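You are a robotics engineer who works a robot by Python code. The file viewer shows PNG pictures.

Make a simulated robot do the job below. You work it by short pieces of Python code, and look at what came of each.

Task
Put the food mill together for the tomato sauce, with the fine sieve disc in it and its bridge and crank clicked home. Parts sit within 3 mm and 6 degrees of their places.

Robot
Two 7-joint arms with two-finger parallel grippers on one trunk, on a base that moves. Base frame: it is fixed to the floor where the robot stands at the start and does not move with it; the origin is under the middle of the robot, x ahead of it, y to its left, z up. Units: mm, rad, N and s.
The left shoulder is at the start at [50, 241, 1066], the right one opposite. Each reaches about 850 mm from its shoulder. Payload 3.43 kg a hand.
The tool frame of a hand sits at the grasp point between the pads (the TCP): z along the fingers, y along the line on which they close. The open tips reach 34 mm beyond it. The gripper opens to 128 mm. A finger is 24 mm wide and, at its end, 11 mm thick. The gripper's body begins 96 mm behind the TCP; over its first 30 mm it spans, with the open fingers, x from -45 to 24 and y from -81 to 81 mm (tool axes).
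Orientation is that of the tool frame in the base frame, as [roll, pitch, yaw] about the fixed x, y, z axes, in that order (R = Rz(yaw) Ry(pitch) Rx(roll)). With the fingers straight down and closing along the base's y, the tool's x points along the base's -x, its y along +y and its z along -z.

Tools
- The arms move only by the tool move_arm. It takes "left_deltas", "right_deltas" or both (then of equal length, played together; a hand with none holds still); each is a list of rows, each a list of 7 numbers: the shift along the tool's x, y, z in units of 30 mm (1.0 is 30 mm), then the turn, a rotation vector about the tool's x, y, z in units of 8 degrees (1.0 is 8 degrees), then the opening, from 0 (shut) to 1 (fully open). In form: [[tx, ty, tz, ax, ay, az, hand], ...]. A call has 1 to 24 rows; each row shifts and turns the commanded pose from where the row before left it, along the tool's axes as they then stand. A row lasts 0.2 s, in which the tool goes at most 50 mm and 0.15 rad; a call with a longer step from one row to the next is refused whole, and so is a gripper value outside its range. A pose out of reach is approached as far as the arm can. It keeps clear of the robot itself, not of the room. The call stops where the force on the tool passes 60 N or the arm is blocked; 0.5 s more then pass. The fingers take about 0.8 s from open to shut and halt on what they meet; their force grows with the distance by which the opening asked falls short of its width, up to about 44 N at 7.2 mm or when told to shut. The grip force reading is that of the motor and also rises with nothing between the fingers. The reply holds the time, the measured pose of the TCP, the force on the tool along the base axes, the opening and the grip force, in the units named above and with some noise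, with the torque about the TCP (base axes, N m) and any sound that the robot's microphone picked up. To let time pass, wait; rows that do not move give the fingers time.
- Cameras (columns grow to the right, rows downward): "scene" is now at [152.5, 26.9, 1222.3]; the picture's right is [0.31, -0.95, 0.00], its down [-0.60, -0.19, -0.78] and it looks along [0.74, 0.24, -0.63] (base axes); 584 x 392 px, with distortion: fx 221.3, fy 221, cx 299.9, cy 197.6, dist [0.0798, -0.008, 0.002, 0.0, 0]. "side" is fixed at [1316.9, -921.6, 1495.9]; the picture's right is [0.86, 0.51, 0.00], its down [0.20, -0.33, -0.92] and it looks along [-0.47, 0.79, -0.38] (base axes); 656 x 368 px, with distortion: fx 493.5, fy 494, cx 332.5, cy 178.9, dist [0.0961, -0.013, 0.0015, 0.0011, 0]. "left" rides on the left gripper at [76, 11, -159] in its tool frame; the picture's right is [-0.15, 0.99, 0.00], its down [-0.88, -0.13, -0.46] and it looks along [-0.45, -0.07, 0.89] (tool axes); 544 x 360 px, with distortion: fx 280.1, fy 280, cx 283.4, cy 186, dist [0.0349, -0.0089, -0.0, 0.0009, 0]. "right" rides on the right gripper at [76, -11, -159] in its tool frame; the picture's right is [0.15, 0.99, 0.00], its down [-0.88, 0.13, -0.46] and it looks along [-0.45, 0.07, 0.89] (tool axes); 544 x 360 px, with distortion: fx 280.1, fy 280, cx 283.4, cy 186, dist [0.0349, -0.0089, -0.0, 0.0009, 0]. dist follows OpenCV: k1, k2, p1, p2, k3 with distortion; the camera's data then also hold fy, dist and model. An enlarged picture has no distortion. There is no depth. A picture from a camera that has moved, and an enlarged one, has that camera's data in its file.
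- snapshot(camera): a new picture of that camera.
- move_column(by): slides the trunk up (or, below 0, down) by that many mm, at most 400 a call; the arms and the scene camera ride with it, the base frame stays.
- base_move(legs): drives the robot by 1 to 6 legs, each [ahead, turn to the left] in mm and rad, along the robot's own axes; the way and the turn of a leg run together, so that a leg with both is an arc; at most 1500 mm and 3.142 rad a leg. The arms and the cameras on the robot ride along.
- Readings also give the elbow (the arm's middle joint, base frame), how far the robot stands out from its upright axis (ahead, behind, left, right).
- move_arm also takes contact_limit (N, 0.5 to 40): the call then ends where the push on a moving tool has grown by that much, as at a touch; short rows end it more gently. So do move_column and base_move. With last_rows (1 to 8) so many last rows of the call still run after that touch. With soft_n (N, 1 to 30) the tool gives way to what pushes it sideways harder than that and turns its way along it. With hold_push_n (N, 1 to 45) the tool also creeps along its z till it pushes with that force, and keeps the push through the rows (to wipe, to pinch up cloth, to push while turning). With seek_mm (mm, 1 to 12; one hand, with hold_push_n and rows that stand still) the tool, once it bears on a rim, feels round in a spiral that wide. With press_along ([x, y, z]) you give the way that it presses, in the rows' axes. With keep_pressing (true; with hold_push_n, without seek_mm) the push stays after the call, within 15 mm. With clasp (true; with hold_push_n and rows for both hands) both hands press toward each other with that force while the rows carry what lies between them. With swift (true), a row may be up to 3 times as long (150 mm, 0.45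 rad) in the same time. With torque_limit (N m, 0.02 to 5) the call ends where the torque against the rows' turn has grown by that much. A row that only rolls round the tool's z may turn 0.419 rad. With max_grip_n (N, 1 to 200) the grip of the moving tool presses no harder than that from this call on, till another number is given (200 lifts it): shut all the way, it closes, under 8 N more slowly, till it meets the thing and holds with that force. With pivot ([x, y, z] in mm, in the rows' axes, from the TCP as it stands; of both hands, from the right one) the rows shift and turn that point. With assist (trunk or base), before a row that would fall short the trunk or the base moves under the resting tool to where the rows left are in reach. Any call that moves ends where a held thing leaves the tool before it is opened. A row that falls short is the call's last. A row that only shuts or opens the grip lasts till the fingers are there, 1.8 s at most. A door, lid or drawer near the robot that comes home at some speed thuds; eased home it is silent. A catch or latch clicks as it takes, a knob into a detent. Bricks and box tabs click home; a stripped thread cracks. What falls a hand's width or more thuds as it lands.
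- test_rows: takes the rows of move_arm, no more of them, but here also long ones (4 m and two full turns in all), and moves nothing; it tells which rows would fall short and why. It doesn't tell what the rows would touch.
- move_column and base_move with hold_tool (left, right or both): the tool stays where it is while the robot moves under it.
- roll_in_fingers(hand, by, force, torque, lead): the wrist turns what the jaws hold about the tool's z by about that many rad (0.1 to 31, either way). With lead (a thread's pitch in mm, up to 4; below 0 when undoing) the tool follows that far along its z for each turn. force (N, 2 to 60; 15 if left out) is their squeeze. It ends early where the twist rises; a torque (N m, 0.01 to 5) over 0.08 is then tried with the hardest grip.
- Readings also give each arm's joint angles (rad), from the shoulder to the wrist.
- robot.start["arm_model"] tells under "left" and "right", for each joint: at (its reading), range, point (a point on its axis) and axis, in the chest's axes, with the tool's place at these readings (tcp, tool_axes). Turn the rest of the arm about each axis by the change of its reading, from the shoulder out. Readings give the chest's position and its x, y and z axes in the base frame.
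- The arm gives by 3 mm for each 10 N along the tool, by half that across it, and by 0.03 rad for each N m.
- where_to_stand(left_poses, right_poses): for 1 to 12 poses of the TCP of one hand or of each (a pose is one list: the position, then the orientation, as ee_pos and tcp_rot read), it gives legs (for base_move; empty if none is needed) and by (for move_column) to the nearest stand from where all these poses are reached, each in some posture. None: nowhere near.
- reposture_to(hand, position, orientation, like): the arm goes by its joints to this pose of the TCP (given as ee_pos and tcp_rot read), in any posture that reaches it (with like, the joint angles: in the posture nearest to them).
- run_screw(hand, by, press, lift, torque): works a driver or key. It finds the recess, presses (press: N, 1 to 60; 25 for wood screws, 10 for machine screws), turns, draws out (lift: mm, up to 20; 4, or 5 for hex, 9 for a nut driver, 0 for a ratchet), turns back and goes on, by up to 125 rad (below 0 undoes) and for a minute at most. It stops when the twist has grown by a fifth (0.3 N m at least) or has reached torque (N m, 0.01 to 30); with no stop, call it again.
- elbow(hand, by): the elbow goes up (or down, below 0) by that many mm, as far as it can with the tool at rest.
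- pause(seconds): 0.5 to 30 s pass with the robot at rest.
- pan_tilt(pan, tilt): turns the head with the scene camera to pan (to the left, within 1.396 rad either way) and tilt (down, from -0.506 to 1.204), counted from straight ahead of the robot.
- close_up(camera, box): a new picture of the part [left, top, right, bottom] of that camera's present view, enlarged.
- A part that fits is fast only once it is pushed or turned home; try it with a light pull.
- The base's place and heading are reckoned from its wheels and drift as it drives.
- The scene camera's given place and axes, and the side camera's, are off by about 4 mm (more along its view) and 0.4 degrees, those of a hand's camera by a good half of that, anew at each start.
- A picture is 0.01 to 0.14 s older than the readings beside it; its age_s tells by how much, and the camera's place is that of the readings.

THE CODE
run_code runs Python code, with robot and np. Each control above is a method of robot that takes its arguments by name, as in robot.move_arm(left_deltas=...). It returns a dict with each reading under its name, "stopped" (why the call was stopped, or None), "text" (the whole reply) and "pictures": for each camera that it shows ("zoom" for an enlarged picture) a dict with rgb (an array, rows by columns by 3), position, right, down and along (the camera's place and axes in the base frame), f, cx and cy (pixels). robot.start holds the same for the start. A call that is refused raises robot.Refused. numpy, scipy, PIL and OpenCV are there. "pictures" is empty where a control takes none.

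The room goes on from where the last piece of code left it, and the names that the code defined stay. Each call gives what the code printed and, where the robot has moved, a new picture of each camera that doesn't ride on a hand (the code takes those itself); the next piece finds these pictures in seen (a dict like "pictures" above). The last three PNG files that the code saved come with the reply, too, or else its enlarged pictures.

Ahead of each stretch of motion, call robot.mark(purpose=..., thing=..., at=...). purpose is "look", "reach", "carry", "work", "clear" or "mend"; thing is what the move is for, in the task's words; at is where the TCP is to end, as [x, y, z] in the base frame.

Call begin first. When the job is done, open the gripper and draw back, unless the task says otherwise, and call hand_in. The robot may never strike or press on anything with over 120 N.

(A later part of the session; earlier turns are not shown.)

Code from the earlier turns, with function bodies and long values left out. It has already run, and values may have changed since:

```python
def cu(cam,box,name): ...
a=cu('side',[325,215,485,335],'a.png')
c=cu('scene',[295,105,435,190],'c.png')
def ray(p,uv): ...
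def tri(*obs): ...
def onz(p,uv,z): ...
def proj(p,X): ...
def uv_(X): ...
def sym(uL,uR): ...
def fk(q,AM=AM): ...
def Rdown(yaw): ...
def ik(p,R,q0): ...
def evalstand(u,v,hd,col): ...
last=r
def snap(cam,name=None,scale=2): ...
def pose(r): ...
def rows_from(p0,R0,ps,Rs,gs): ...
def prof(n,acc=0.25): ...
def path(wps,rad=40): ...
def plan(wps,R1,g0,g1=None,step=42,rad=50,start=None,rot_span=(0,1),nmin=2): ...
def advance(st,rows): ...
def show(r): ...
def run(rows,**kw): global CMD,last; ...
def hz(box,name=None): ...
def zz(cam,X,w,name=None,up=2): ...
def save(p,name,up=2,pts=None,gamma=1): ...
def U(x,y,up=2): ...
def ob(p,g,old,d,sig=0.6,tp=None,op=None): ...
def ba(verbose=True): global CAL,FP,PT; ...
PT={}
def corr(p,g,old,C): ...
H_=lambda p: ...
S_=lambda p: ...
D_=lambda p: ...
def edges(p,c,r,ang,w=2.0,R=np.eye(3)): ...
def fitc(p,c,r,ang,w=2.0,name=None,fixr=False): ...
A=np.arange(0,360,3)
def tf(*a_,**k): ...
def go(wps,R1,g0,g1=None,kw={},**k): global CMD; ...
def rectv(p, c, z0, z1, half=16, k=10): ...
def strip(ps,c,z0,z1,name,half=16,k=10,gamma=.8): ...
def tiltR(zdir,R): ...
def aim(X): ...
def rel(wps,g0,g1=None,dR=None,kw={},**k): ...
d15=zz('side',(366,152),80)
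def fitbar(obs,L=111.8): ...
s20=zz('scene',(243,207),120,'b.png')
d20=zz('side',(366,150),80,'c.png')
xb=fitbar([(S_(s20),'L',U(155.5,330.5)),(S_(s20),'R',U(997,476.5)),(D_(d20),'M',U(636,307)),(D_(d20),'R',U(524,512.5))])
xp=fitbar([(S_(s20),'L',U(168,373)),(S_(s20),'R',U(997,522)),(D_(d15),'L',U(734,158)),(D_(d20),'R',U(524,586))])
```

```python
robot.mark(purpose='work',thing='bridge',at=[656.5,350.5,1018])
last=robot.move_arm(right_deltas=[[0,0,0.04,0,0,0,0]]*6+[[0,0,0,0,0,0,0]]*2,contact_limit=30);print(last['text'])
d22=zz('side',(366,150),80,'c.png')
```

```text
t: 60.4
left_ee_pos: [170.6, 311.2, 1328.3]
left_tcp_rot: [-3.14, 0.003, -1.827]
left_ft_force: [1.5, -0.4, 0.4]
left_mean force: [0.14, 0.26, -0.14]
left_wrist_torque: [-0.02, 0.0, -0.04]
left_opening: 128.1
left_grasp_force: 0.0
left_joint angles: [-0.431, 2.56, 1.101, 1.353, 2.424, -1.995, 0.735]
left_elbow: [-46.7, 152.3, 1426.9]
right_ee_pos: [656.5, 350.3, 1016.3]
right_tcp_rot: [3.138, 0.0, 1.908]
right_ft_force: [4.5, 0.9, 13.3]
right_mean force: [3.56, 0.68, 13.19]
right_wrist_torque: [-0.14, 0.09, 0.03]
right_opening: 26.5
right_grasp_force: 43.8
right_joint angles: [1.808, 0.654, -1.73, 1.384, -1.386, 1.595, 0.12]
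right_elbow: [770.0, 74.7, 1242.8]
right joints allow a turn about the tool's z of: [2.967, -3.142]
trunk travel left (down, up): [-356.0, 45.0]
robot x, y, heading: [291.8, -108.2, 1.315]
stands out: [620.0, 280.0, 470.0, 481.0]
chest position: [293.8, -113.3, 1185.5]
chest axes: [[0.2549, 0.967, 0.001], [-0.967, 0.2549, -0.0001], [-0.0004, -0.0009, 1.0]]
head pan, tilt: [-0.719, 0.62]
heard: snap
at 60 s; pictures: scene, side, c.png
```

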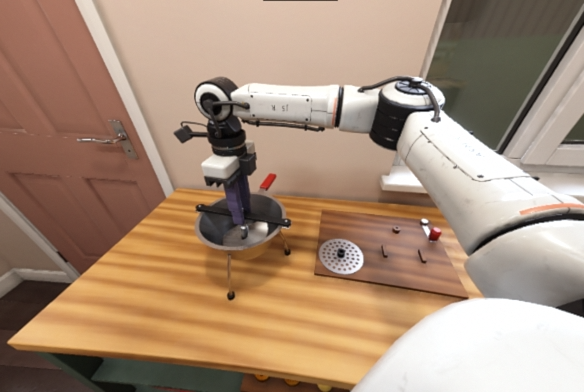

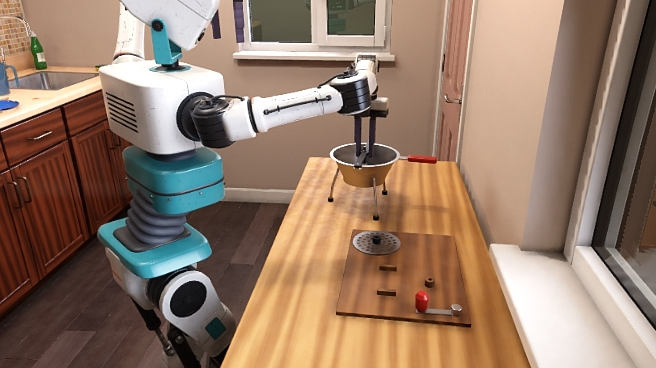

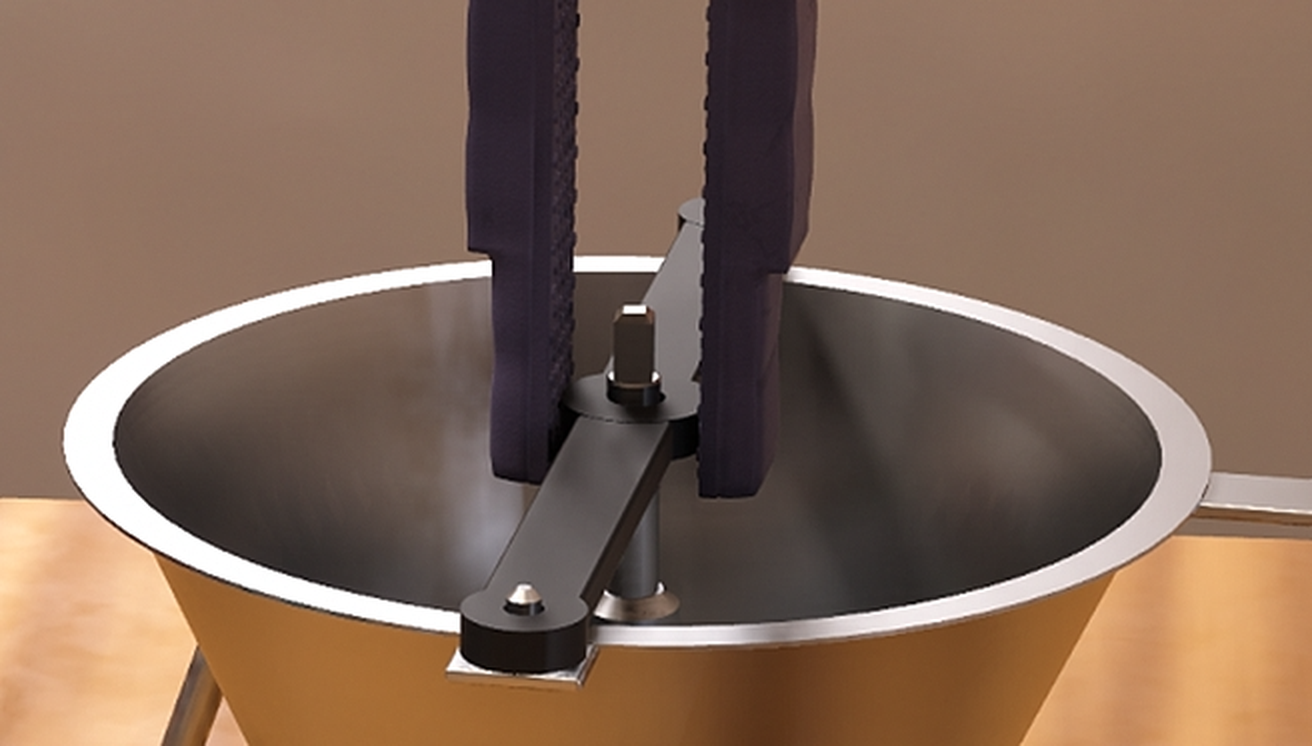

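```python
last=robot.move_arm(right_deltas=[[0,0,-0.08,0,0,0,0],[0,0,-0.08,0,0,0,0],[0,0,-0.04,0,0,0,0],[0,0,-0.03,0,0,0,0]]+[[0,0,0,0,0,0,0]]*3);show(last)
d23=zz('side',(366,178),150,'c.png');d23a=zz('side',(366,150),80,'b.png')
```

```text
t: 61.9
right_ee_pos: [656.5, 350.3, 1016.3]
right_tcp_rot: [3.138, 0.0, 1.908]
right_ft_force: [-0.5, -0.4, 2.0]
right_mean force: [0.35, -0.12, 2.6]
right_wrist_torque: [0.02, 0.08, 0.0]
right_opening: 26.5
right_grasp_force: 43.9
right_joint angles: [1.81, 0.656, -1.73, 1.386, -1.386, 1.595, 0.122]
right_elbow: [772.6, 70.0, 1244.0]
right joints allow a turn about the tool's z of: [2.967, -3.142]
robot x, y, heading: [291.7, -108.2, 1.315]
chest position: [294.2, -111.8, 1186.1]
at 62 s; pictures: scene, side, c.png, b.png
```

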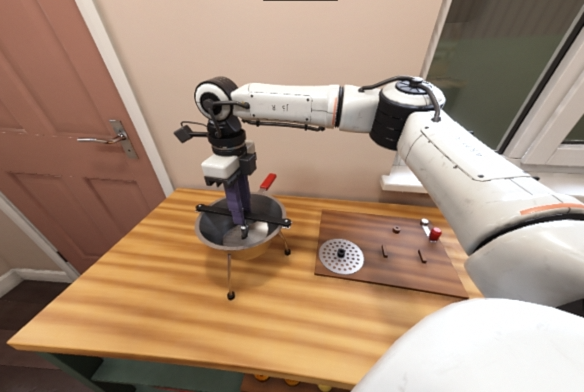

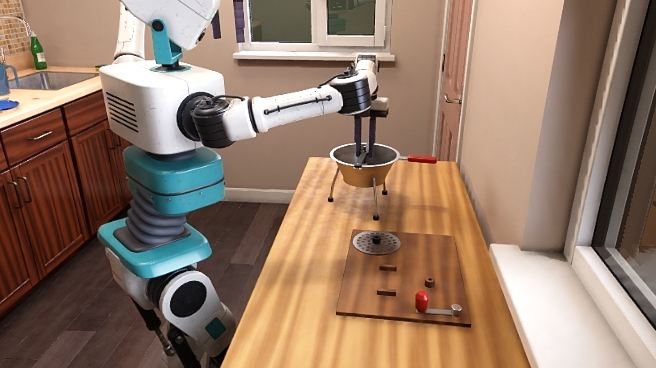

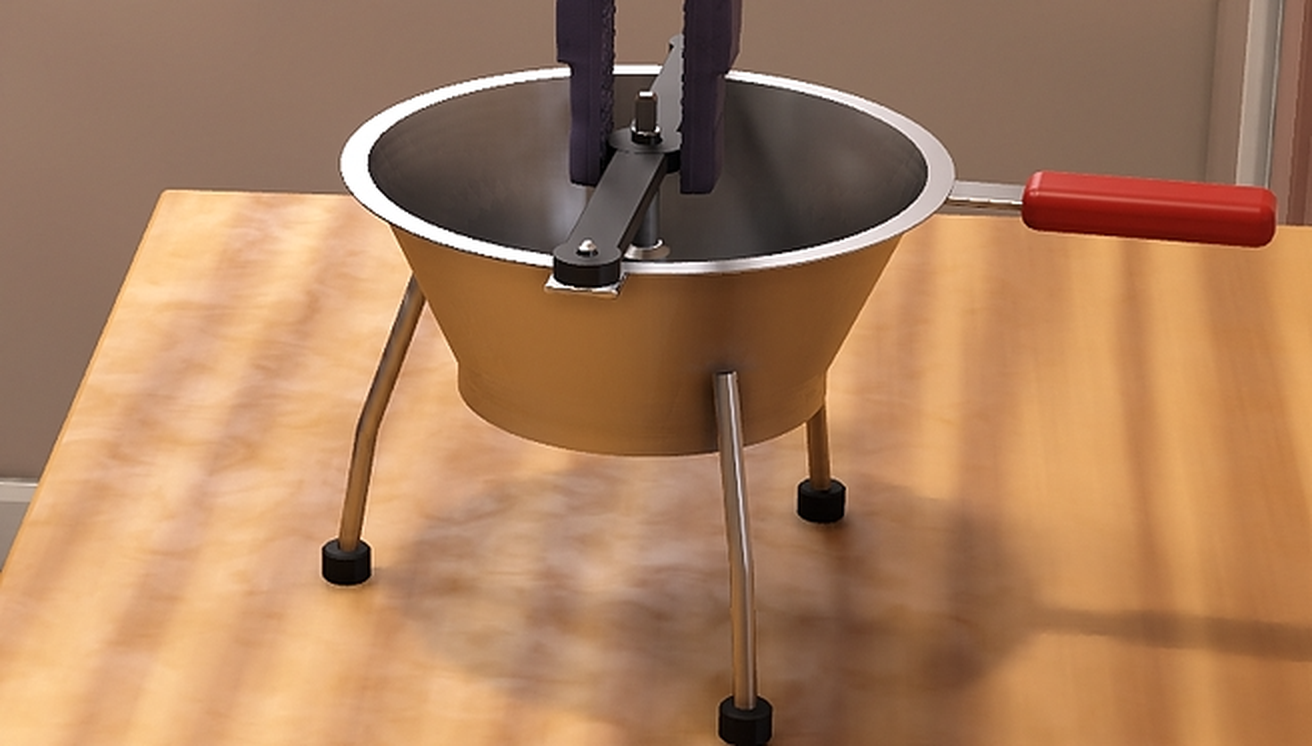

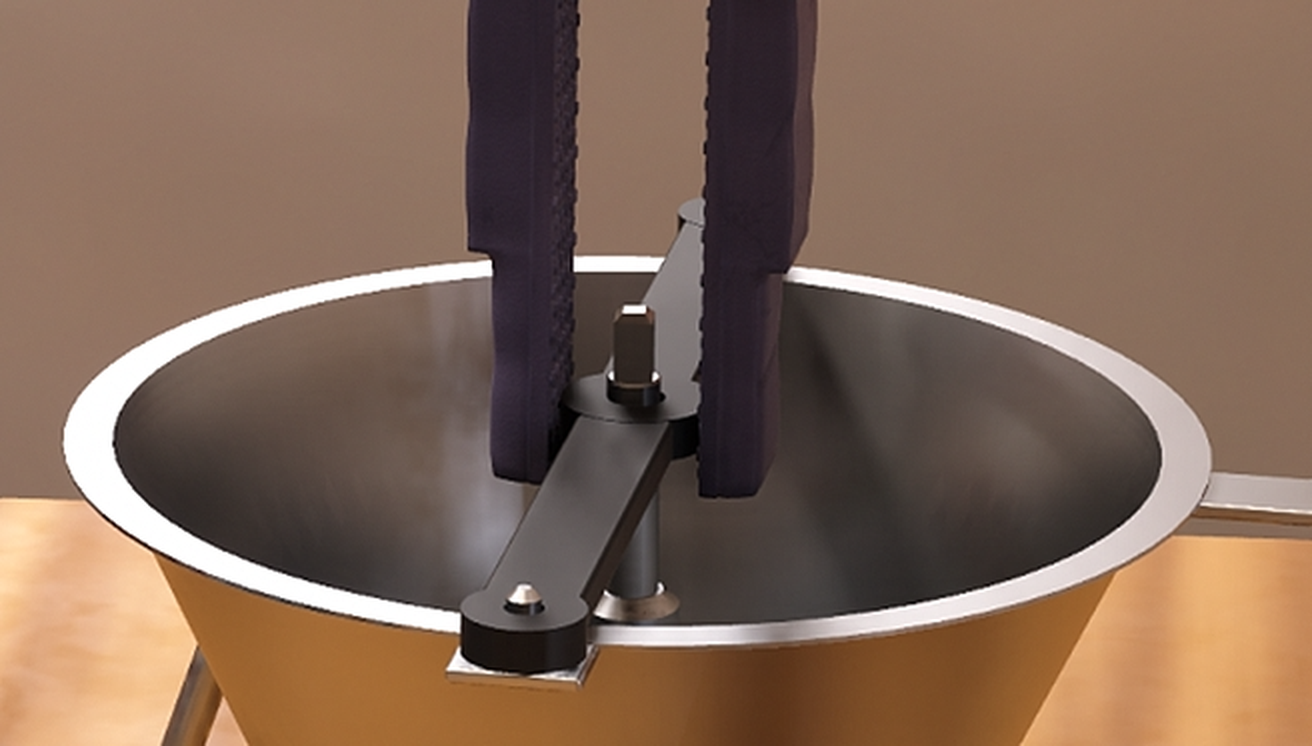

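```python
last=robot.move_arm(right_deltas=[[0,0,-0.06,0,0,0,0],[0,0,-0.06,0,0,0,0]]+[[0,0,0,0,0,0,0]]*3);show(last)
d23a=zz('side',(366,150),80,'b.png');s23=zz('scene',(243,207),120,'c.png')
```

```text
t: 63.0
right_ee_pos: [658.1, 350.9, 1018.1]
right_tcp_rot: [-3.141, 0.001, 1.907]
right_ft_force: [-2.1, 2.6, -4.7]
right_mean force: [-1.66, 2.36, -5.32]
right_wrist_torque: [0.08, 0.03, 0.09]
right_opening: 26.5
right_grasp_force: 44.3
right_joint angles: [1.81, 0.66, -1.728, 1.388, -1.384, 1.595, 0.122]
right_elbow: [772.2, 69.8, 1241.9]
right joints allow a turn about the tool's z of: [2.967, -3.142]
robot x, y, heading: [291.7, -108.2, 1.315]
chest position: [293.0, -111.1, 1185.1]
at 63 s; pictures: scene, side, b.png, c.png
```

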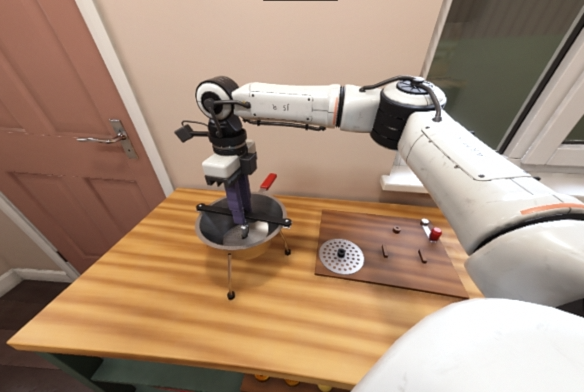

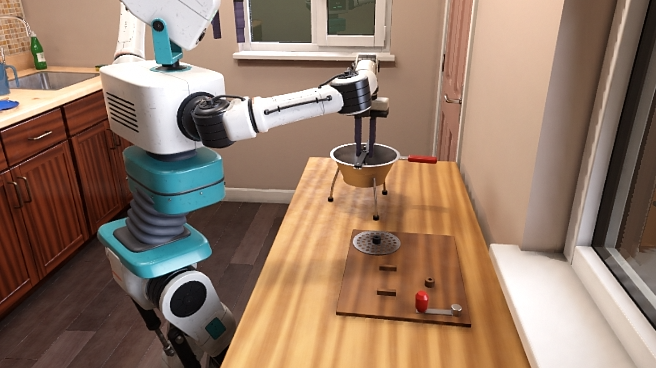

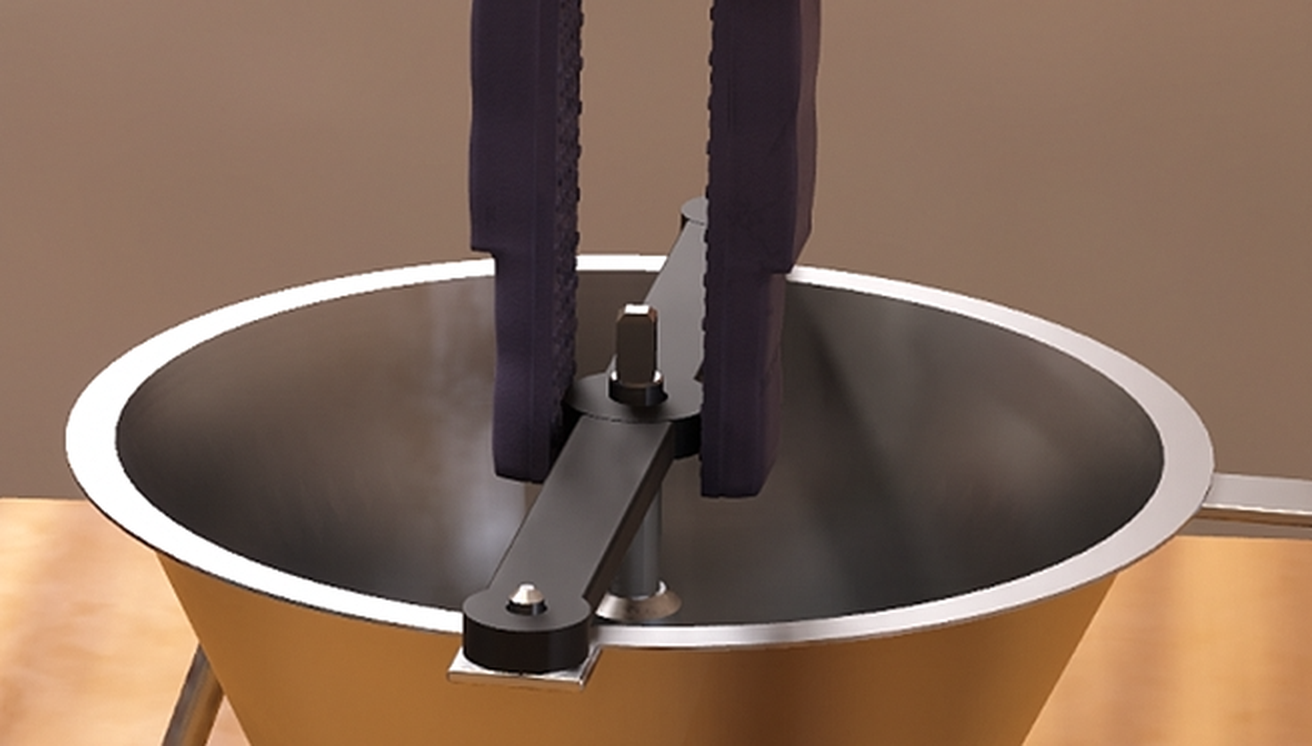

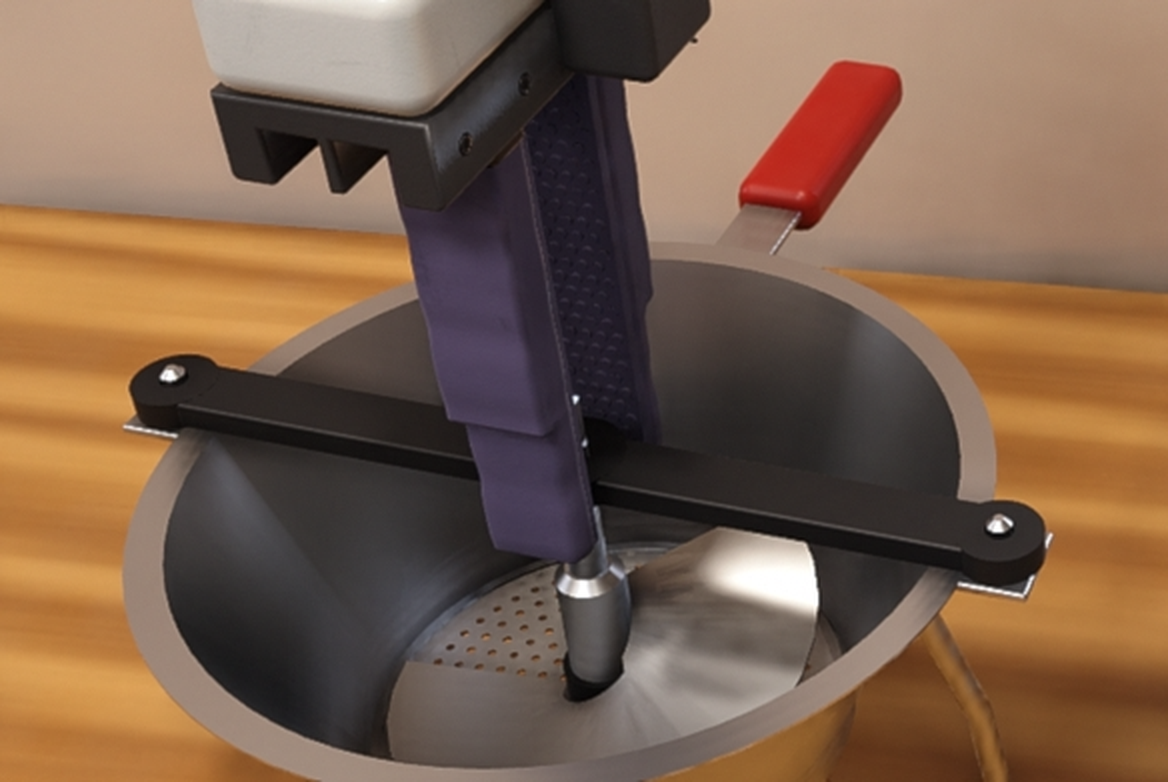

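```python
robot.mark(purpose='clear',thing='bridge',at=[657,351,1072])
CMD=pose(last)
rows=[[0,0,0.06,0,0,0,0],[0,0,0,0,0,0,0.33]]+plan([CMD[0]+[0,0,54]],CMD[1],0.33,step=28)
run(rows);pose24=pose(last)
h24=zz('right',[656,351,1012],90);save(h24,'a.png',gamma=.6)
s24=zz('scene',(243,210),105,'b.png');d24=zz('side',(366,150),80,'c.png');h24f=snap('right')
```

```text
t: 64.6
right_ee_pos: [657.2, 349.8, 1072.8]
right_tcp_rot: [-3.14, 0.001, 1.907]
right_ft_force: [0.3, -0.6, -0.3]
right_wrist_torque: [0.0, 0.0, -0.03]
right_opening: 42.7
right_grasp_force: 0.2
right_joint angles: [1.887, 0.632, -1.684, 1.325, -1.34, 1.705, 0.099]
right_elbow: [768.1, 72.6, 1267.4]
right joints allow a turn about the tool's z of: [2.967, -2.967]
robot x, y, heading: [291.7, -108.2, 1.315]
chest position: [293.0, -111.6, 1185.1]
cmd [ 658.1  350.9 1070.3] err [-0.9 -1.1  2.5] [-0.0003  0.0009 -0.    ]
at 65 s; pictures: scene, side, a.png, b.png, c.png
```

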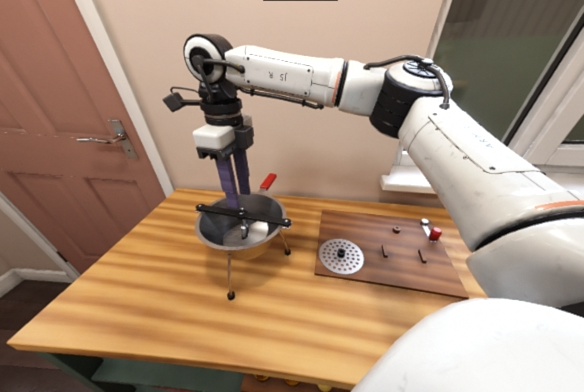

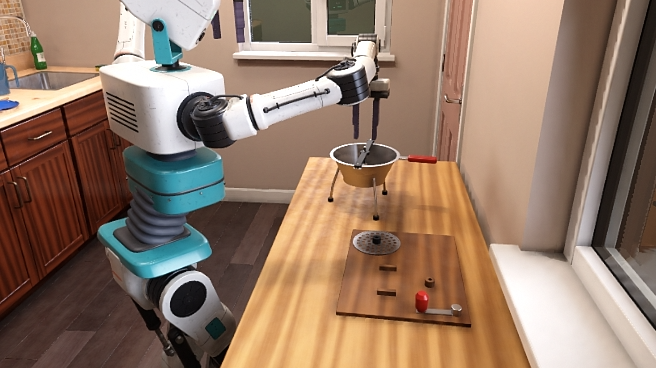

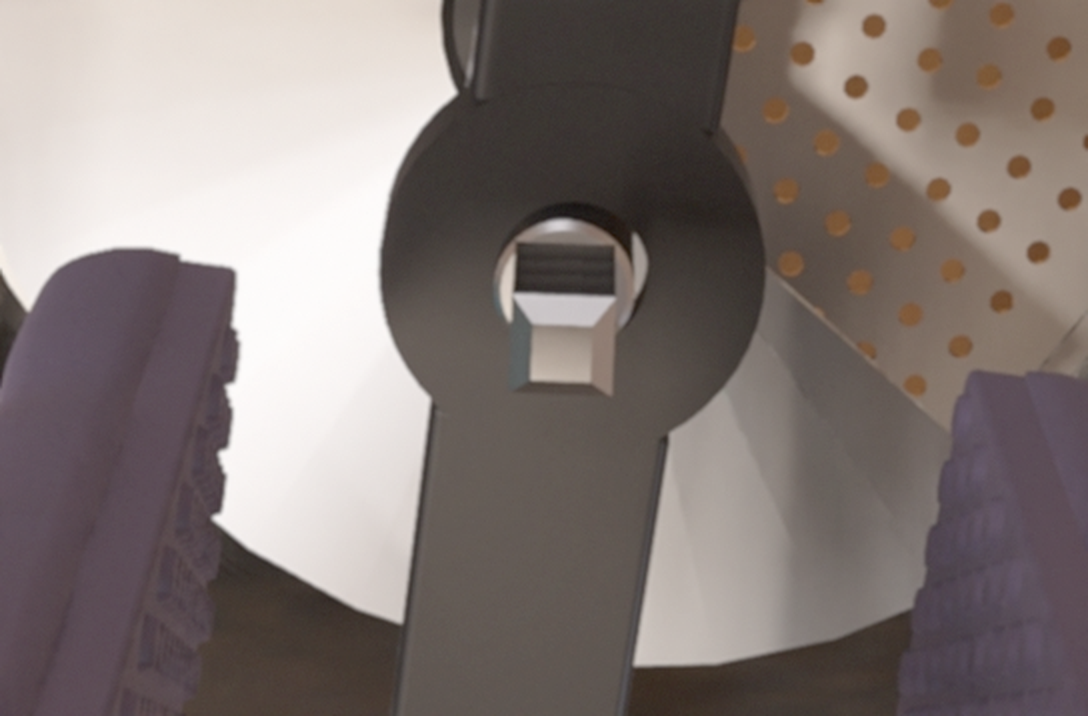

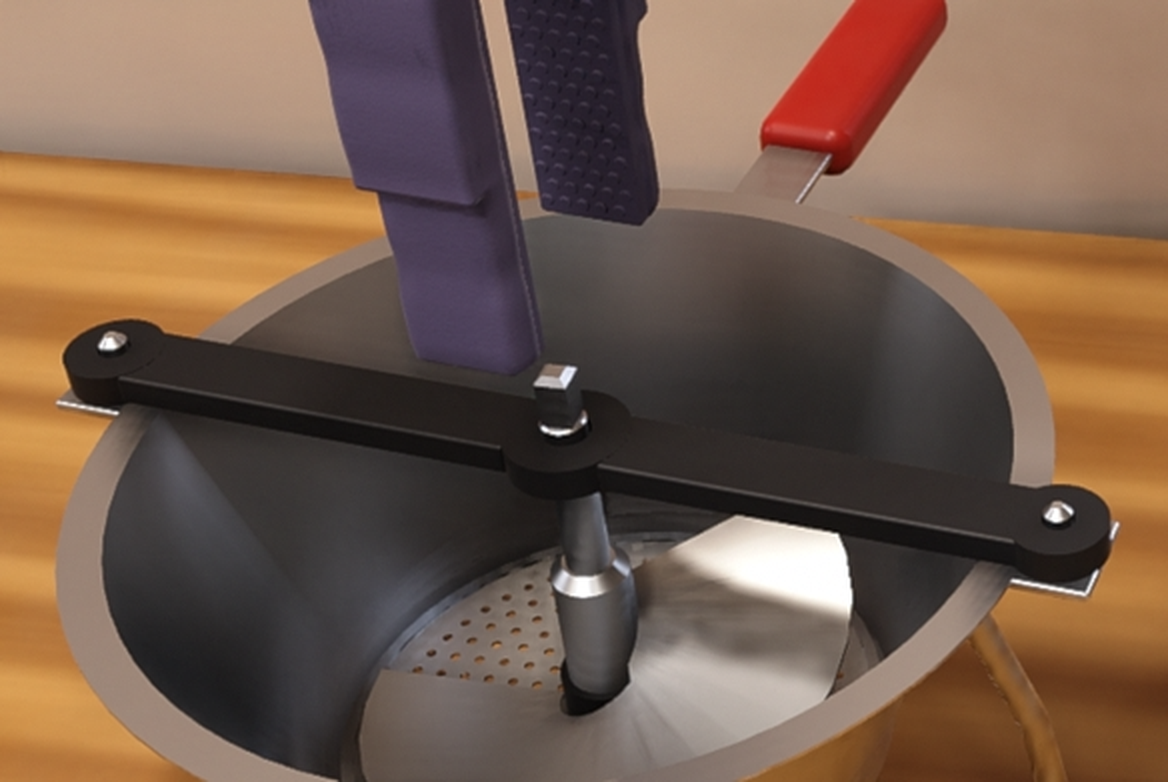

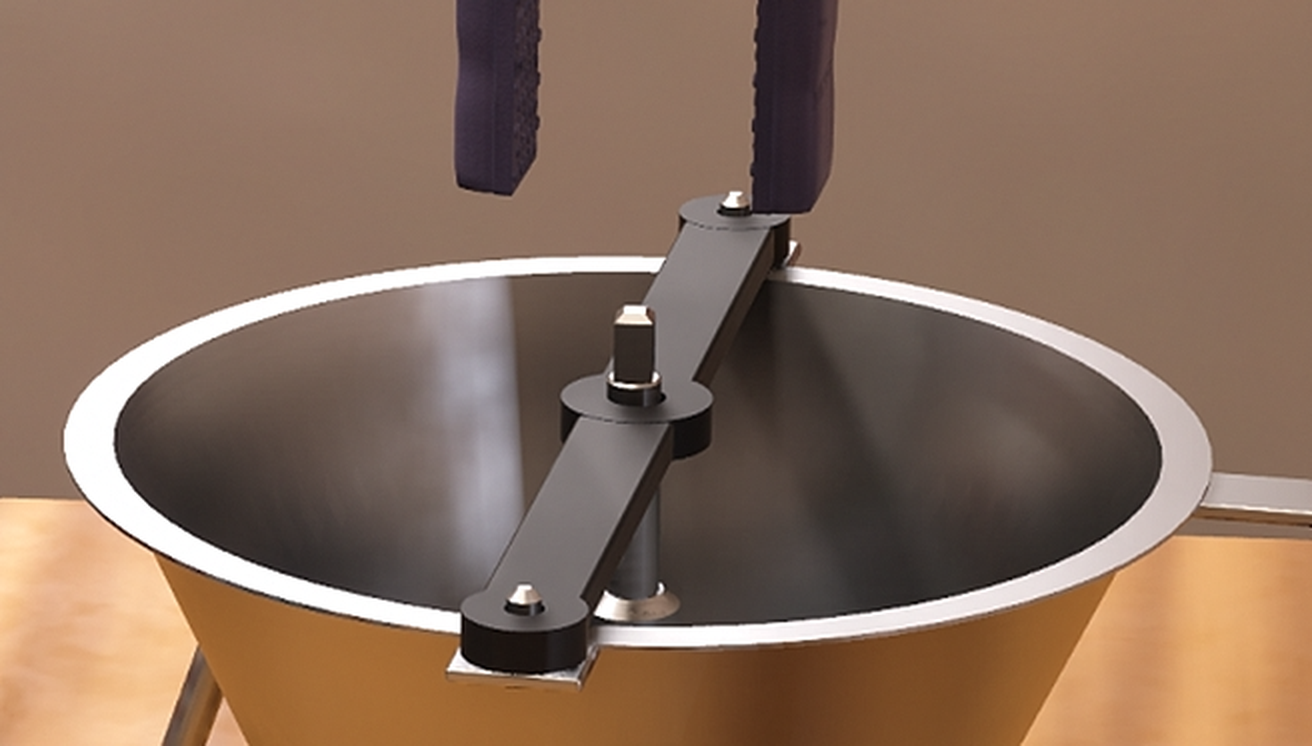

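```python
cs=np.array([onz(H_(h24),U(*q),1012) for q in [(513,292),(616,295),(612,396),(511,392)]]);print(cs.mean(0))
for i in range(4):
    e=cs[(i+1)%4]-cs[i];print(np.linalg.norm(e).round(2),np.degrees(np.arctan2(e[1],e[0]))%90)
print('top',tri((S_(s24),U(557,372)),(D_(d24),U(635,309))),onz(H_(h24),U(561,354),1014.2))
sc=zz('scene',(430,228),60,'b.png');dc=zz('side',(440,303),70,'c.png')
strip([S_(sc),D_(dc)],PT['chub'],815,860,'a.png',half=22,k=14,gamma=.8)
```

```text
[ 655.88314125  349.23067111 1012.        ]
7.03 25.73183414565654
7.26 25.643860383687638
6.99 25.075741561748828
7.18 25.917443945772476
top (array([ 656. ,  350.3, 1014.3]), [0.0, 0.0]) [ 655.74112305  349.21756215 1014.2       ]
right dir [-0.044 -0.999  0.   ]
right dir [0.959 0.283 0.   ]
at 65 s; pictures: b.png, c.png, a.png
```

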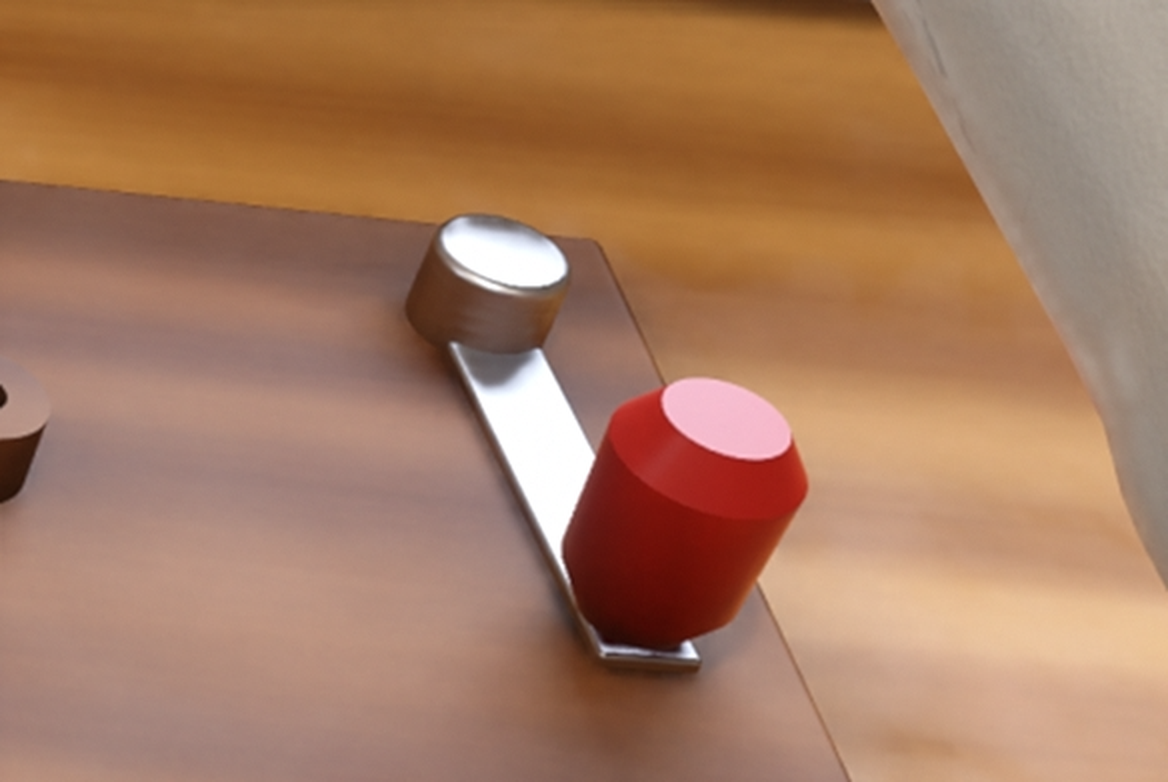

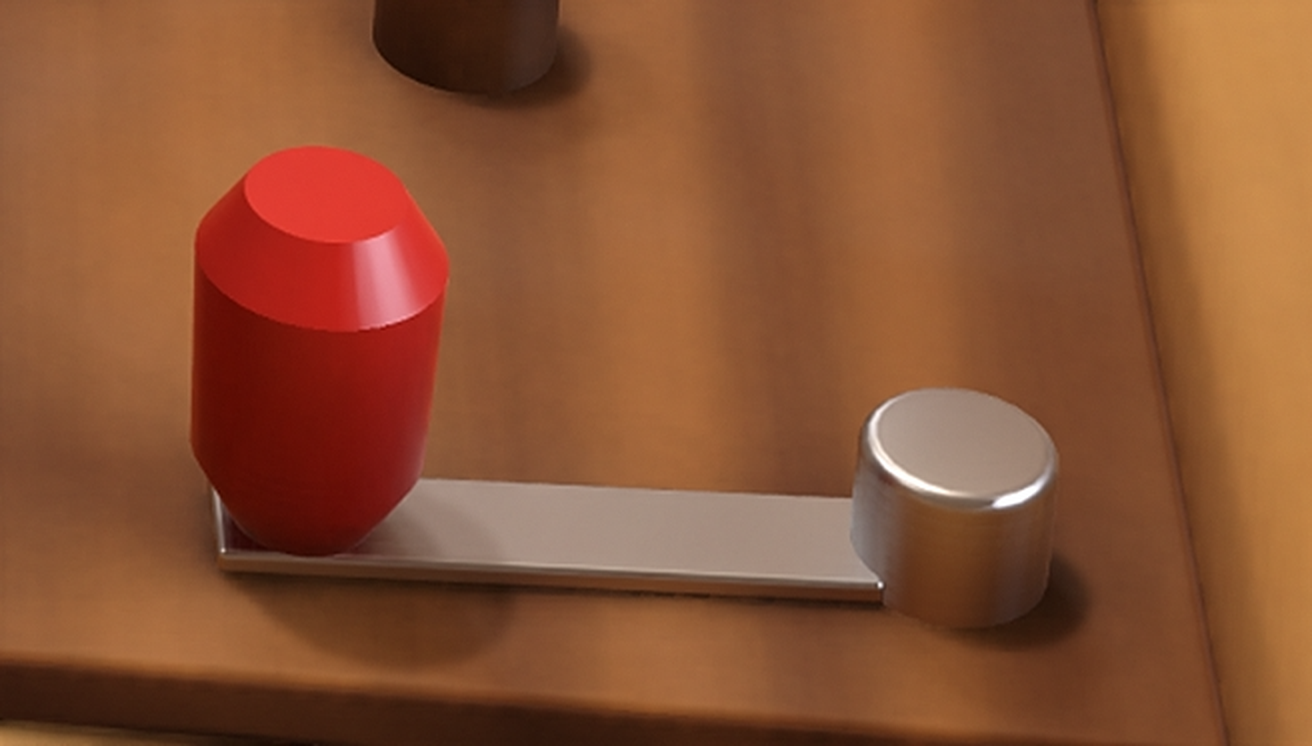

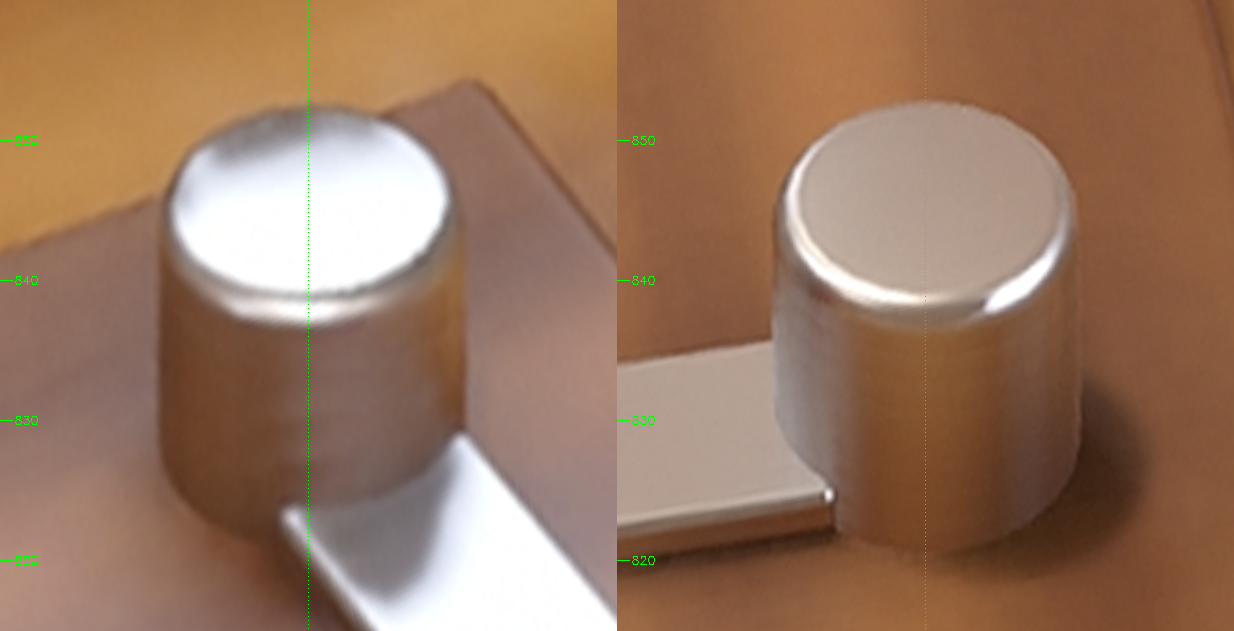

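```python
X,e=tri((corr(c,'scene',1,CAL),(254,27)),(D_(a),(594,89)));print(X,e)
X2,e=tri((corr(c,'scene',1,CAL),(236,12)),(D_(a),(594,89)));print(X2,e)
un=np.array([np.cos(.473),np.sin(.473),0]);print('sill u',X@un,'crank u',PT['chub']@un)
CMD=pose(last)
rows=plan([[720,297,1082],[1091,-24,1030],[1091,-24,925]],Rdown(-1.08),0.33,0.31,rad=80)
print(len(rows),robot.test_rows(right_deltas=rows+[[0,0,58/30,0,0,0,.3]])['text'])
```

```text
[1108.9  129.5  928.8] [1.2, 1.2]
[1108.5  143.7  932. ] [11.1, 11.1]
sill u 1046.1438950648615 crank u 960.3676682696546
21 every row is in reach
at 65 s; pictures: scene, side
```

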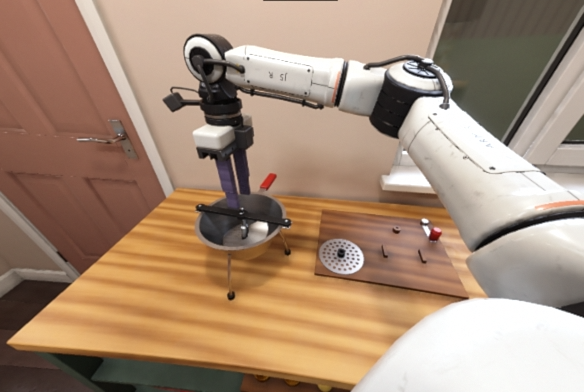

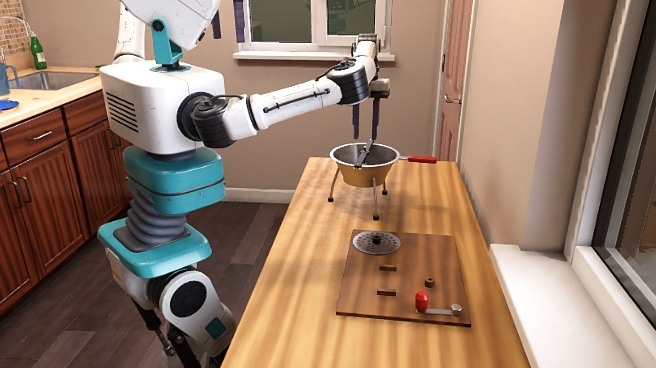

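```python
robot.mark(purpose='reach',thing='crank',at=[1091,-24,867.5])
run(rows);pose25=pose(last)
h25=zz('right',[1065,-38,845],220,'a.png');d25=zz('side',(450,290),120,'b.png')
print(tf(H_(h25),[1091,-24,845.5],9.7,A,2))
```

```text
t: 69.2
right_ee_pos: [1089.9, -24.3, 926.6]
right_tcp_rot: [3.138, 0.003, 2.061]
right_ft_force: [-0.5, 0.0, -0.1]
right_wrist_torque: [-0.02, -0.01, 0.01]
right_opening: 39.6
right_grasp_force: 0.1
right_joint angles: [1.665, 1.602, -1.749, 0.963, -1.531, 1.499, -1.389]
right_elbow: [841.3, -195.3, 1183.9]
right joints allow a turn about the tool's z of: [4.363, -1.571]
robot x, y, heading: [291.7, -108.3, 1.315]
chest position: [294.2, -112.5, 1185.1]
cmd [1091.  -24.  925.] err [-1.1 -0.3  1.6] [-0.001  -0.0046 -0.0006]
(array([1091.18,  -23.97,  845.5 ]), np.float64(10.58), 120, np.float64(0.1))
at 69 s; pictures: scene, side, a.png, b.png
```

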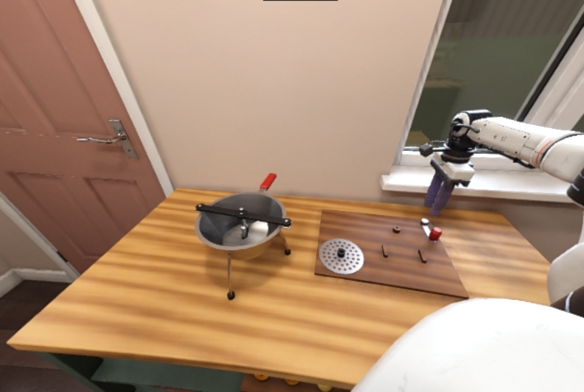

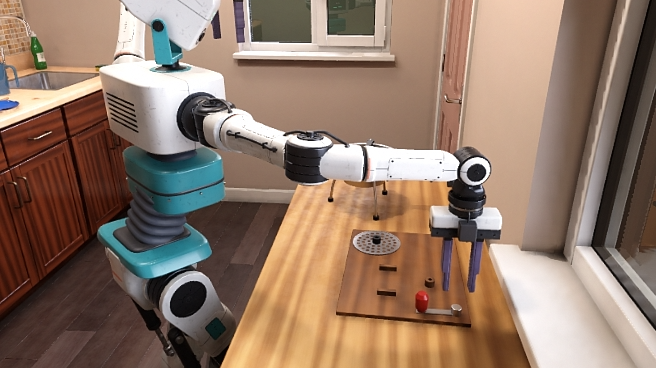

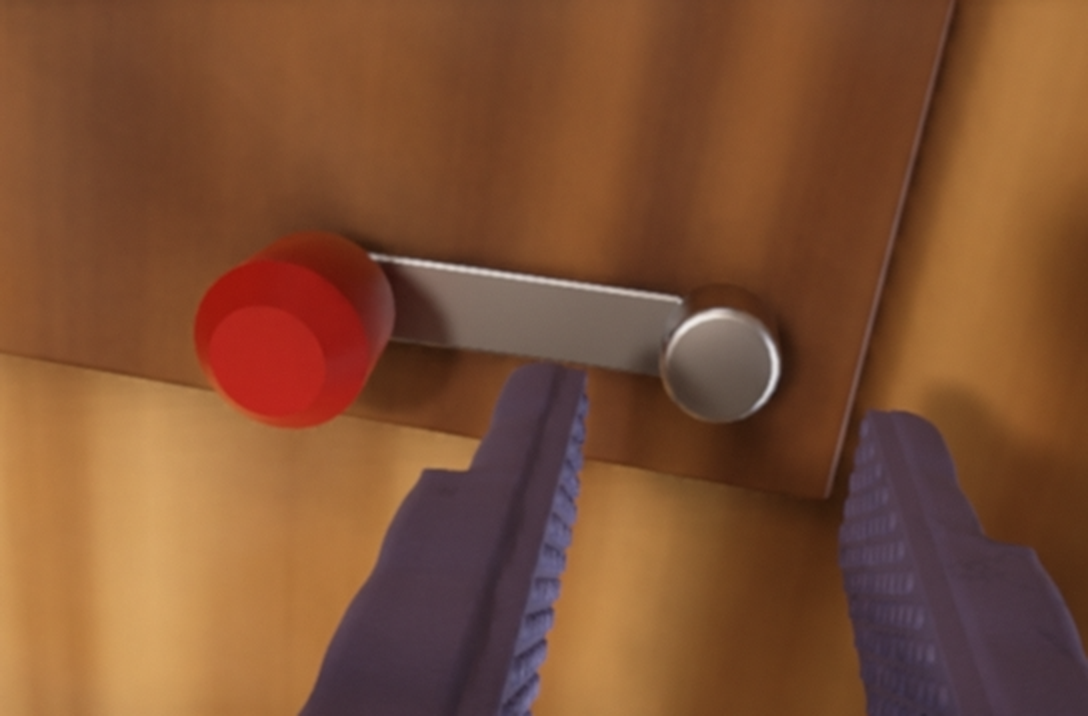

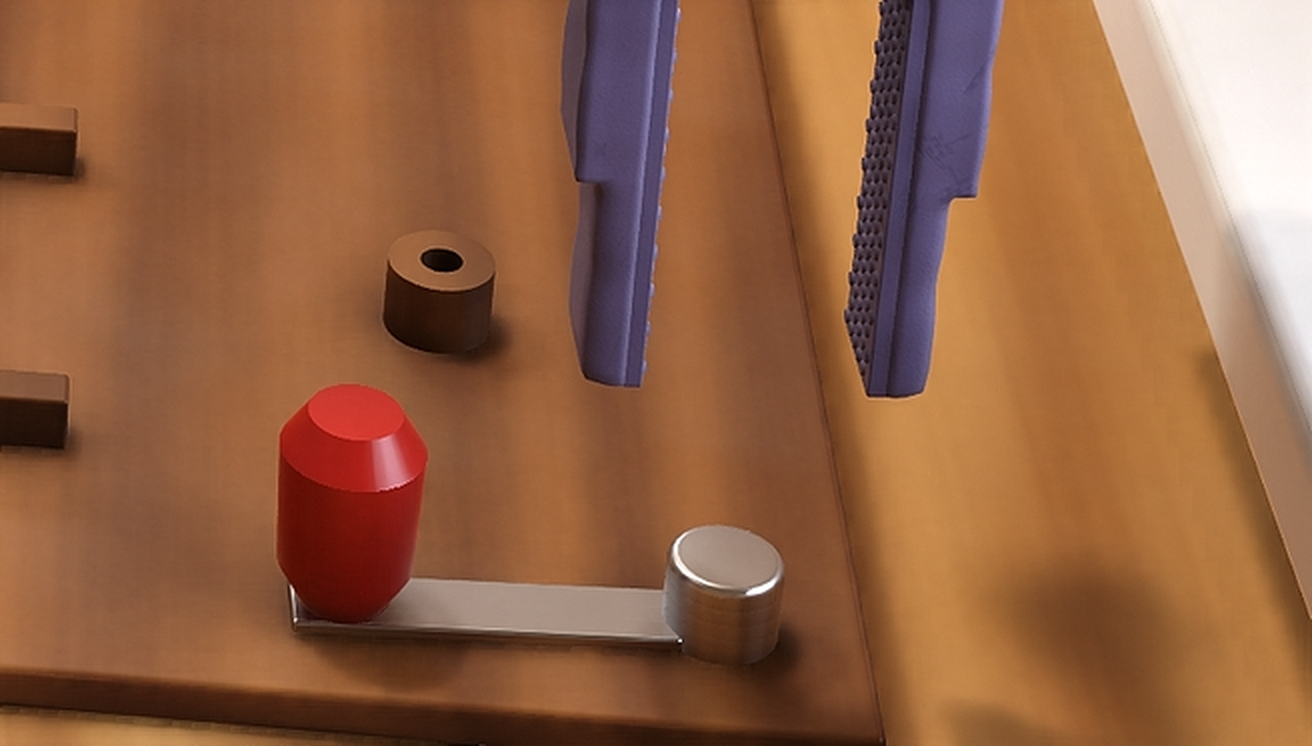

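```python
e=onz(H_(h25),U(680,297),831.5)-onz(H_(h25),U(374,254),831.5);print('arm',np.degrees(np.arctan2(e[1],e[0])))
# height check from the side picture
for sy,uv in [(-1,(576,180)),(1,(977,196))]:
    X=pose25[0]+pose25[1]@np.array([-FP[0],sy*(19.8+FP[1]),FP[2]]);q=D_(d25);print((proj(q,X)[0]-U(*uv))*((X-q['position'])@q['along'])/q['f'])
go([[1091.1,-24,868.2]],Rdown(-1.08),0.31,0.27,step=20)
pose26=pose(last);h26=zz('right',[1091,-24,845],120,'a.png');d26=zz('side',(443,302),80,'b.png')
c_=tf(H_(h26),[1091,-24,845.5],10.3,A,2);print(c_,aim(c_[0]))
```

```text
arm 28.004717155975825
[-0.42239489 -0.65212872]
[-0.41029317 -0.6507083 ]
rows 4
t: 70.5
right_ee_pos: [1091.3, -23.7, 868.7]
right_tcp_rot: [-3.14, 0.0, 2.062]
right_ft_force: [0.3, -0.4, -0.2]
right_wrist_torque: [-0.05, 0.04, 0.04]
right_opening: 33.6
right_grasp_force: 0.0
right_joint angles: [1.52, 1.55, -1.857, 0.897, -1.358, 1.311, -1.429]
right_elbow: [844.2, -178.9, 1176.9]
right joints allow a turn about the tool's z of: [4.363, -1.571]
robot x, y, heading: [291.7, -108.3, 1.315]
chest position: [294.2, -112.5, 1185.1]
cmd [1091.1  -24.   868.2] err [0.2 0.3 0.5] [-0.0008  0.0014  0.0004]
(array([1090.22,  -24.94,  845.5 ]), np.float64(10.35), 112, np.float64(0.1)) [-0.58 -1.5  23.2 ]
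at 71 s; pictures: scene, side, a.png, b.png
```

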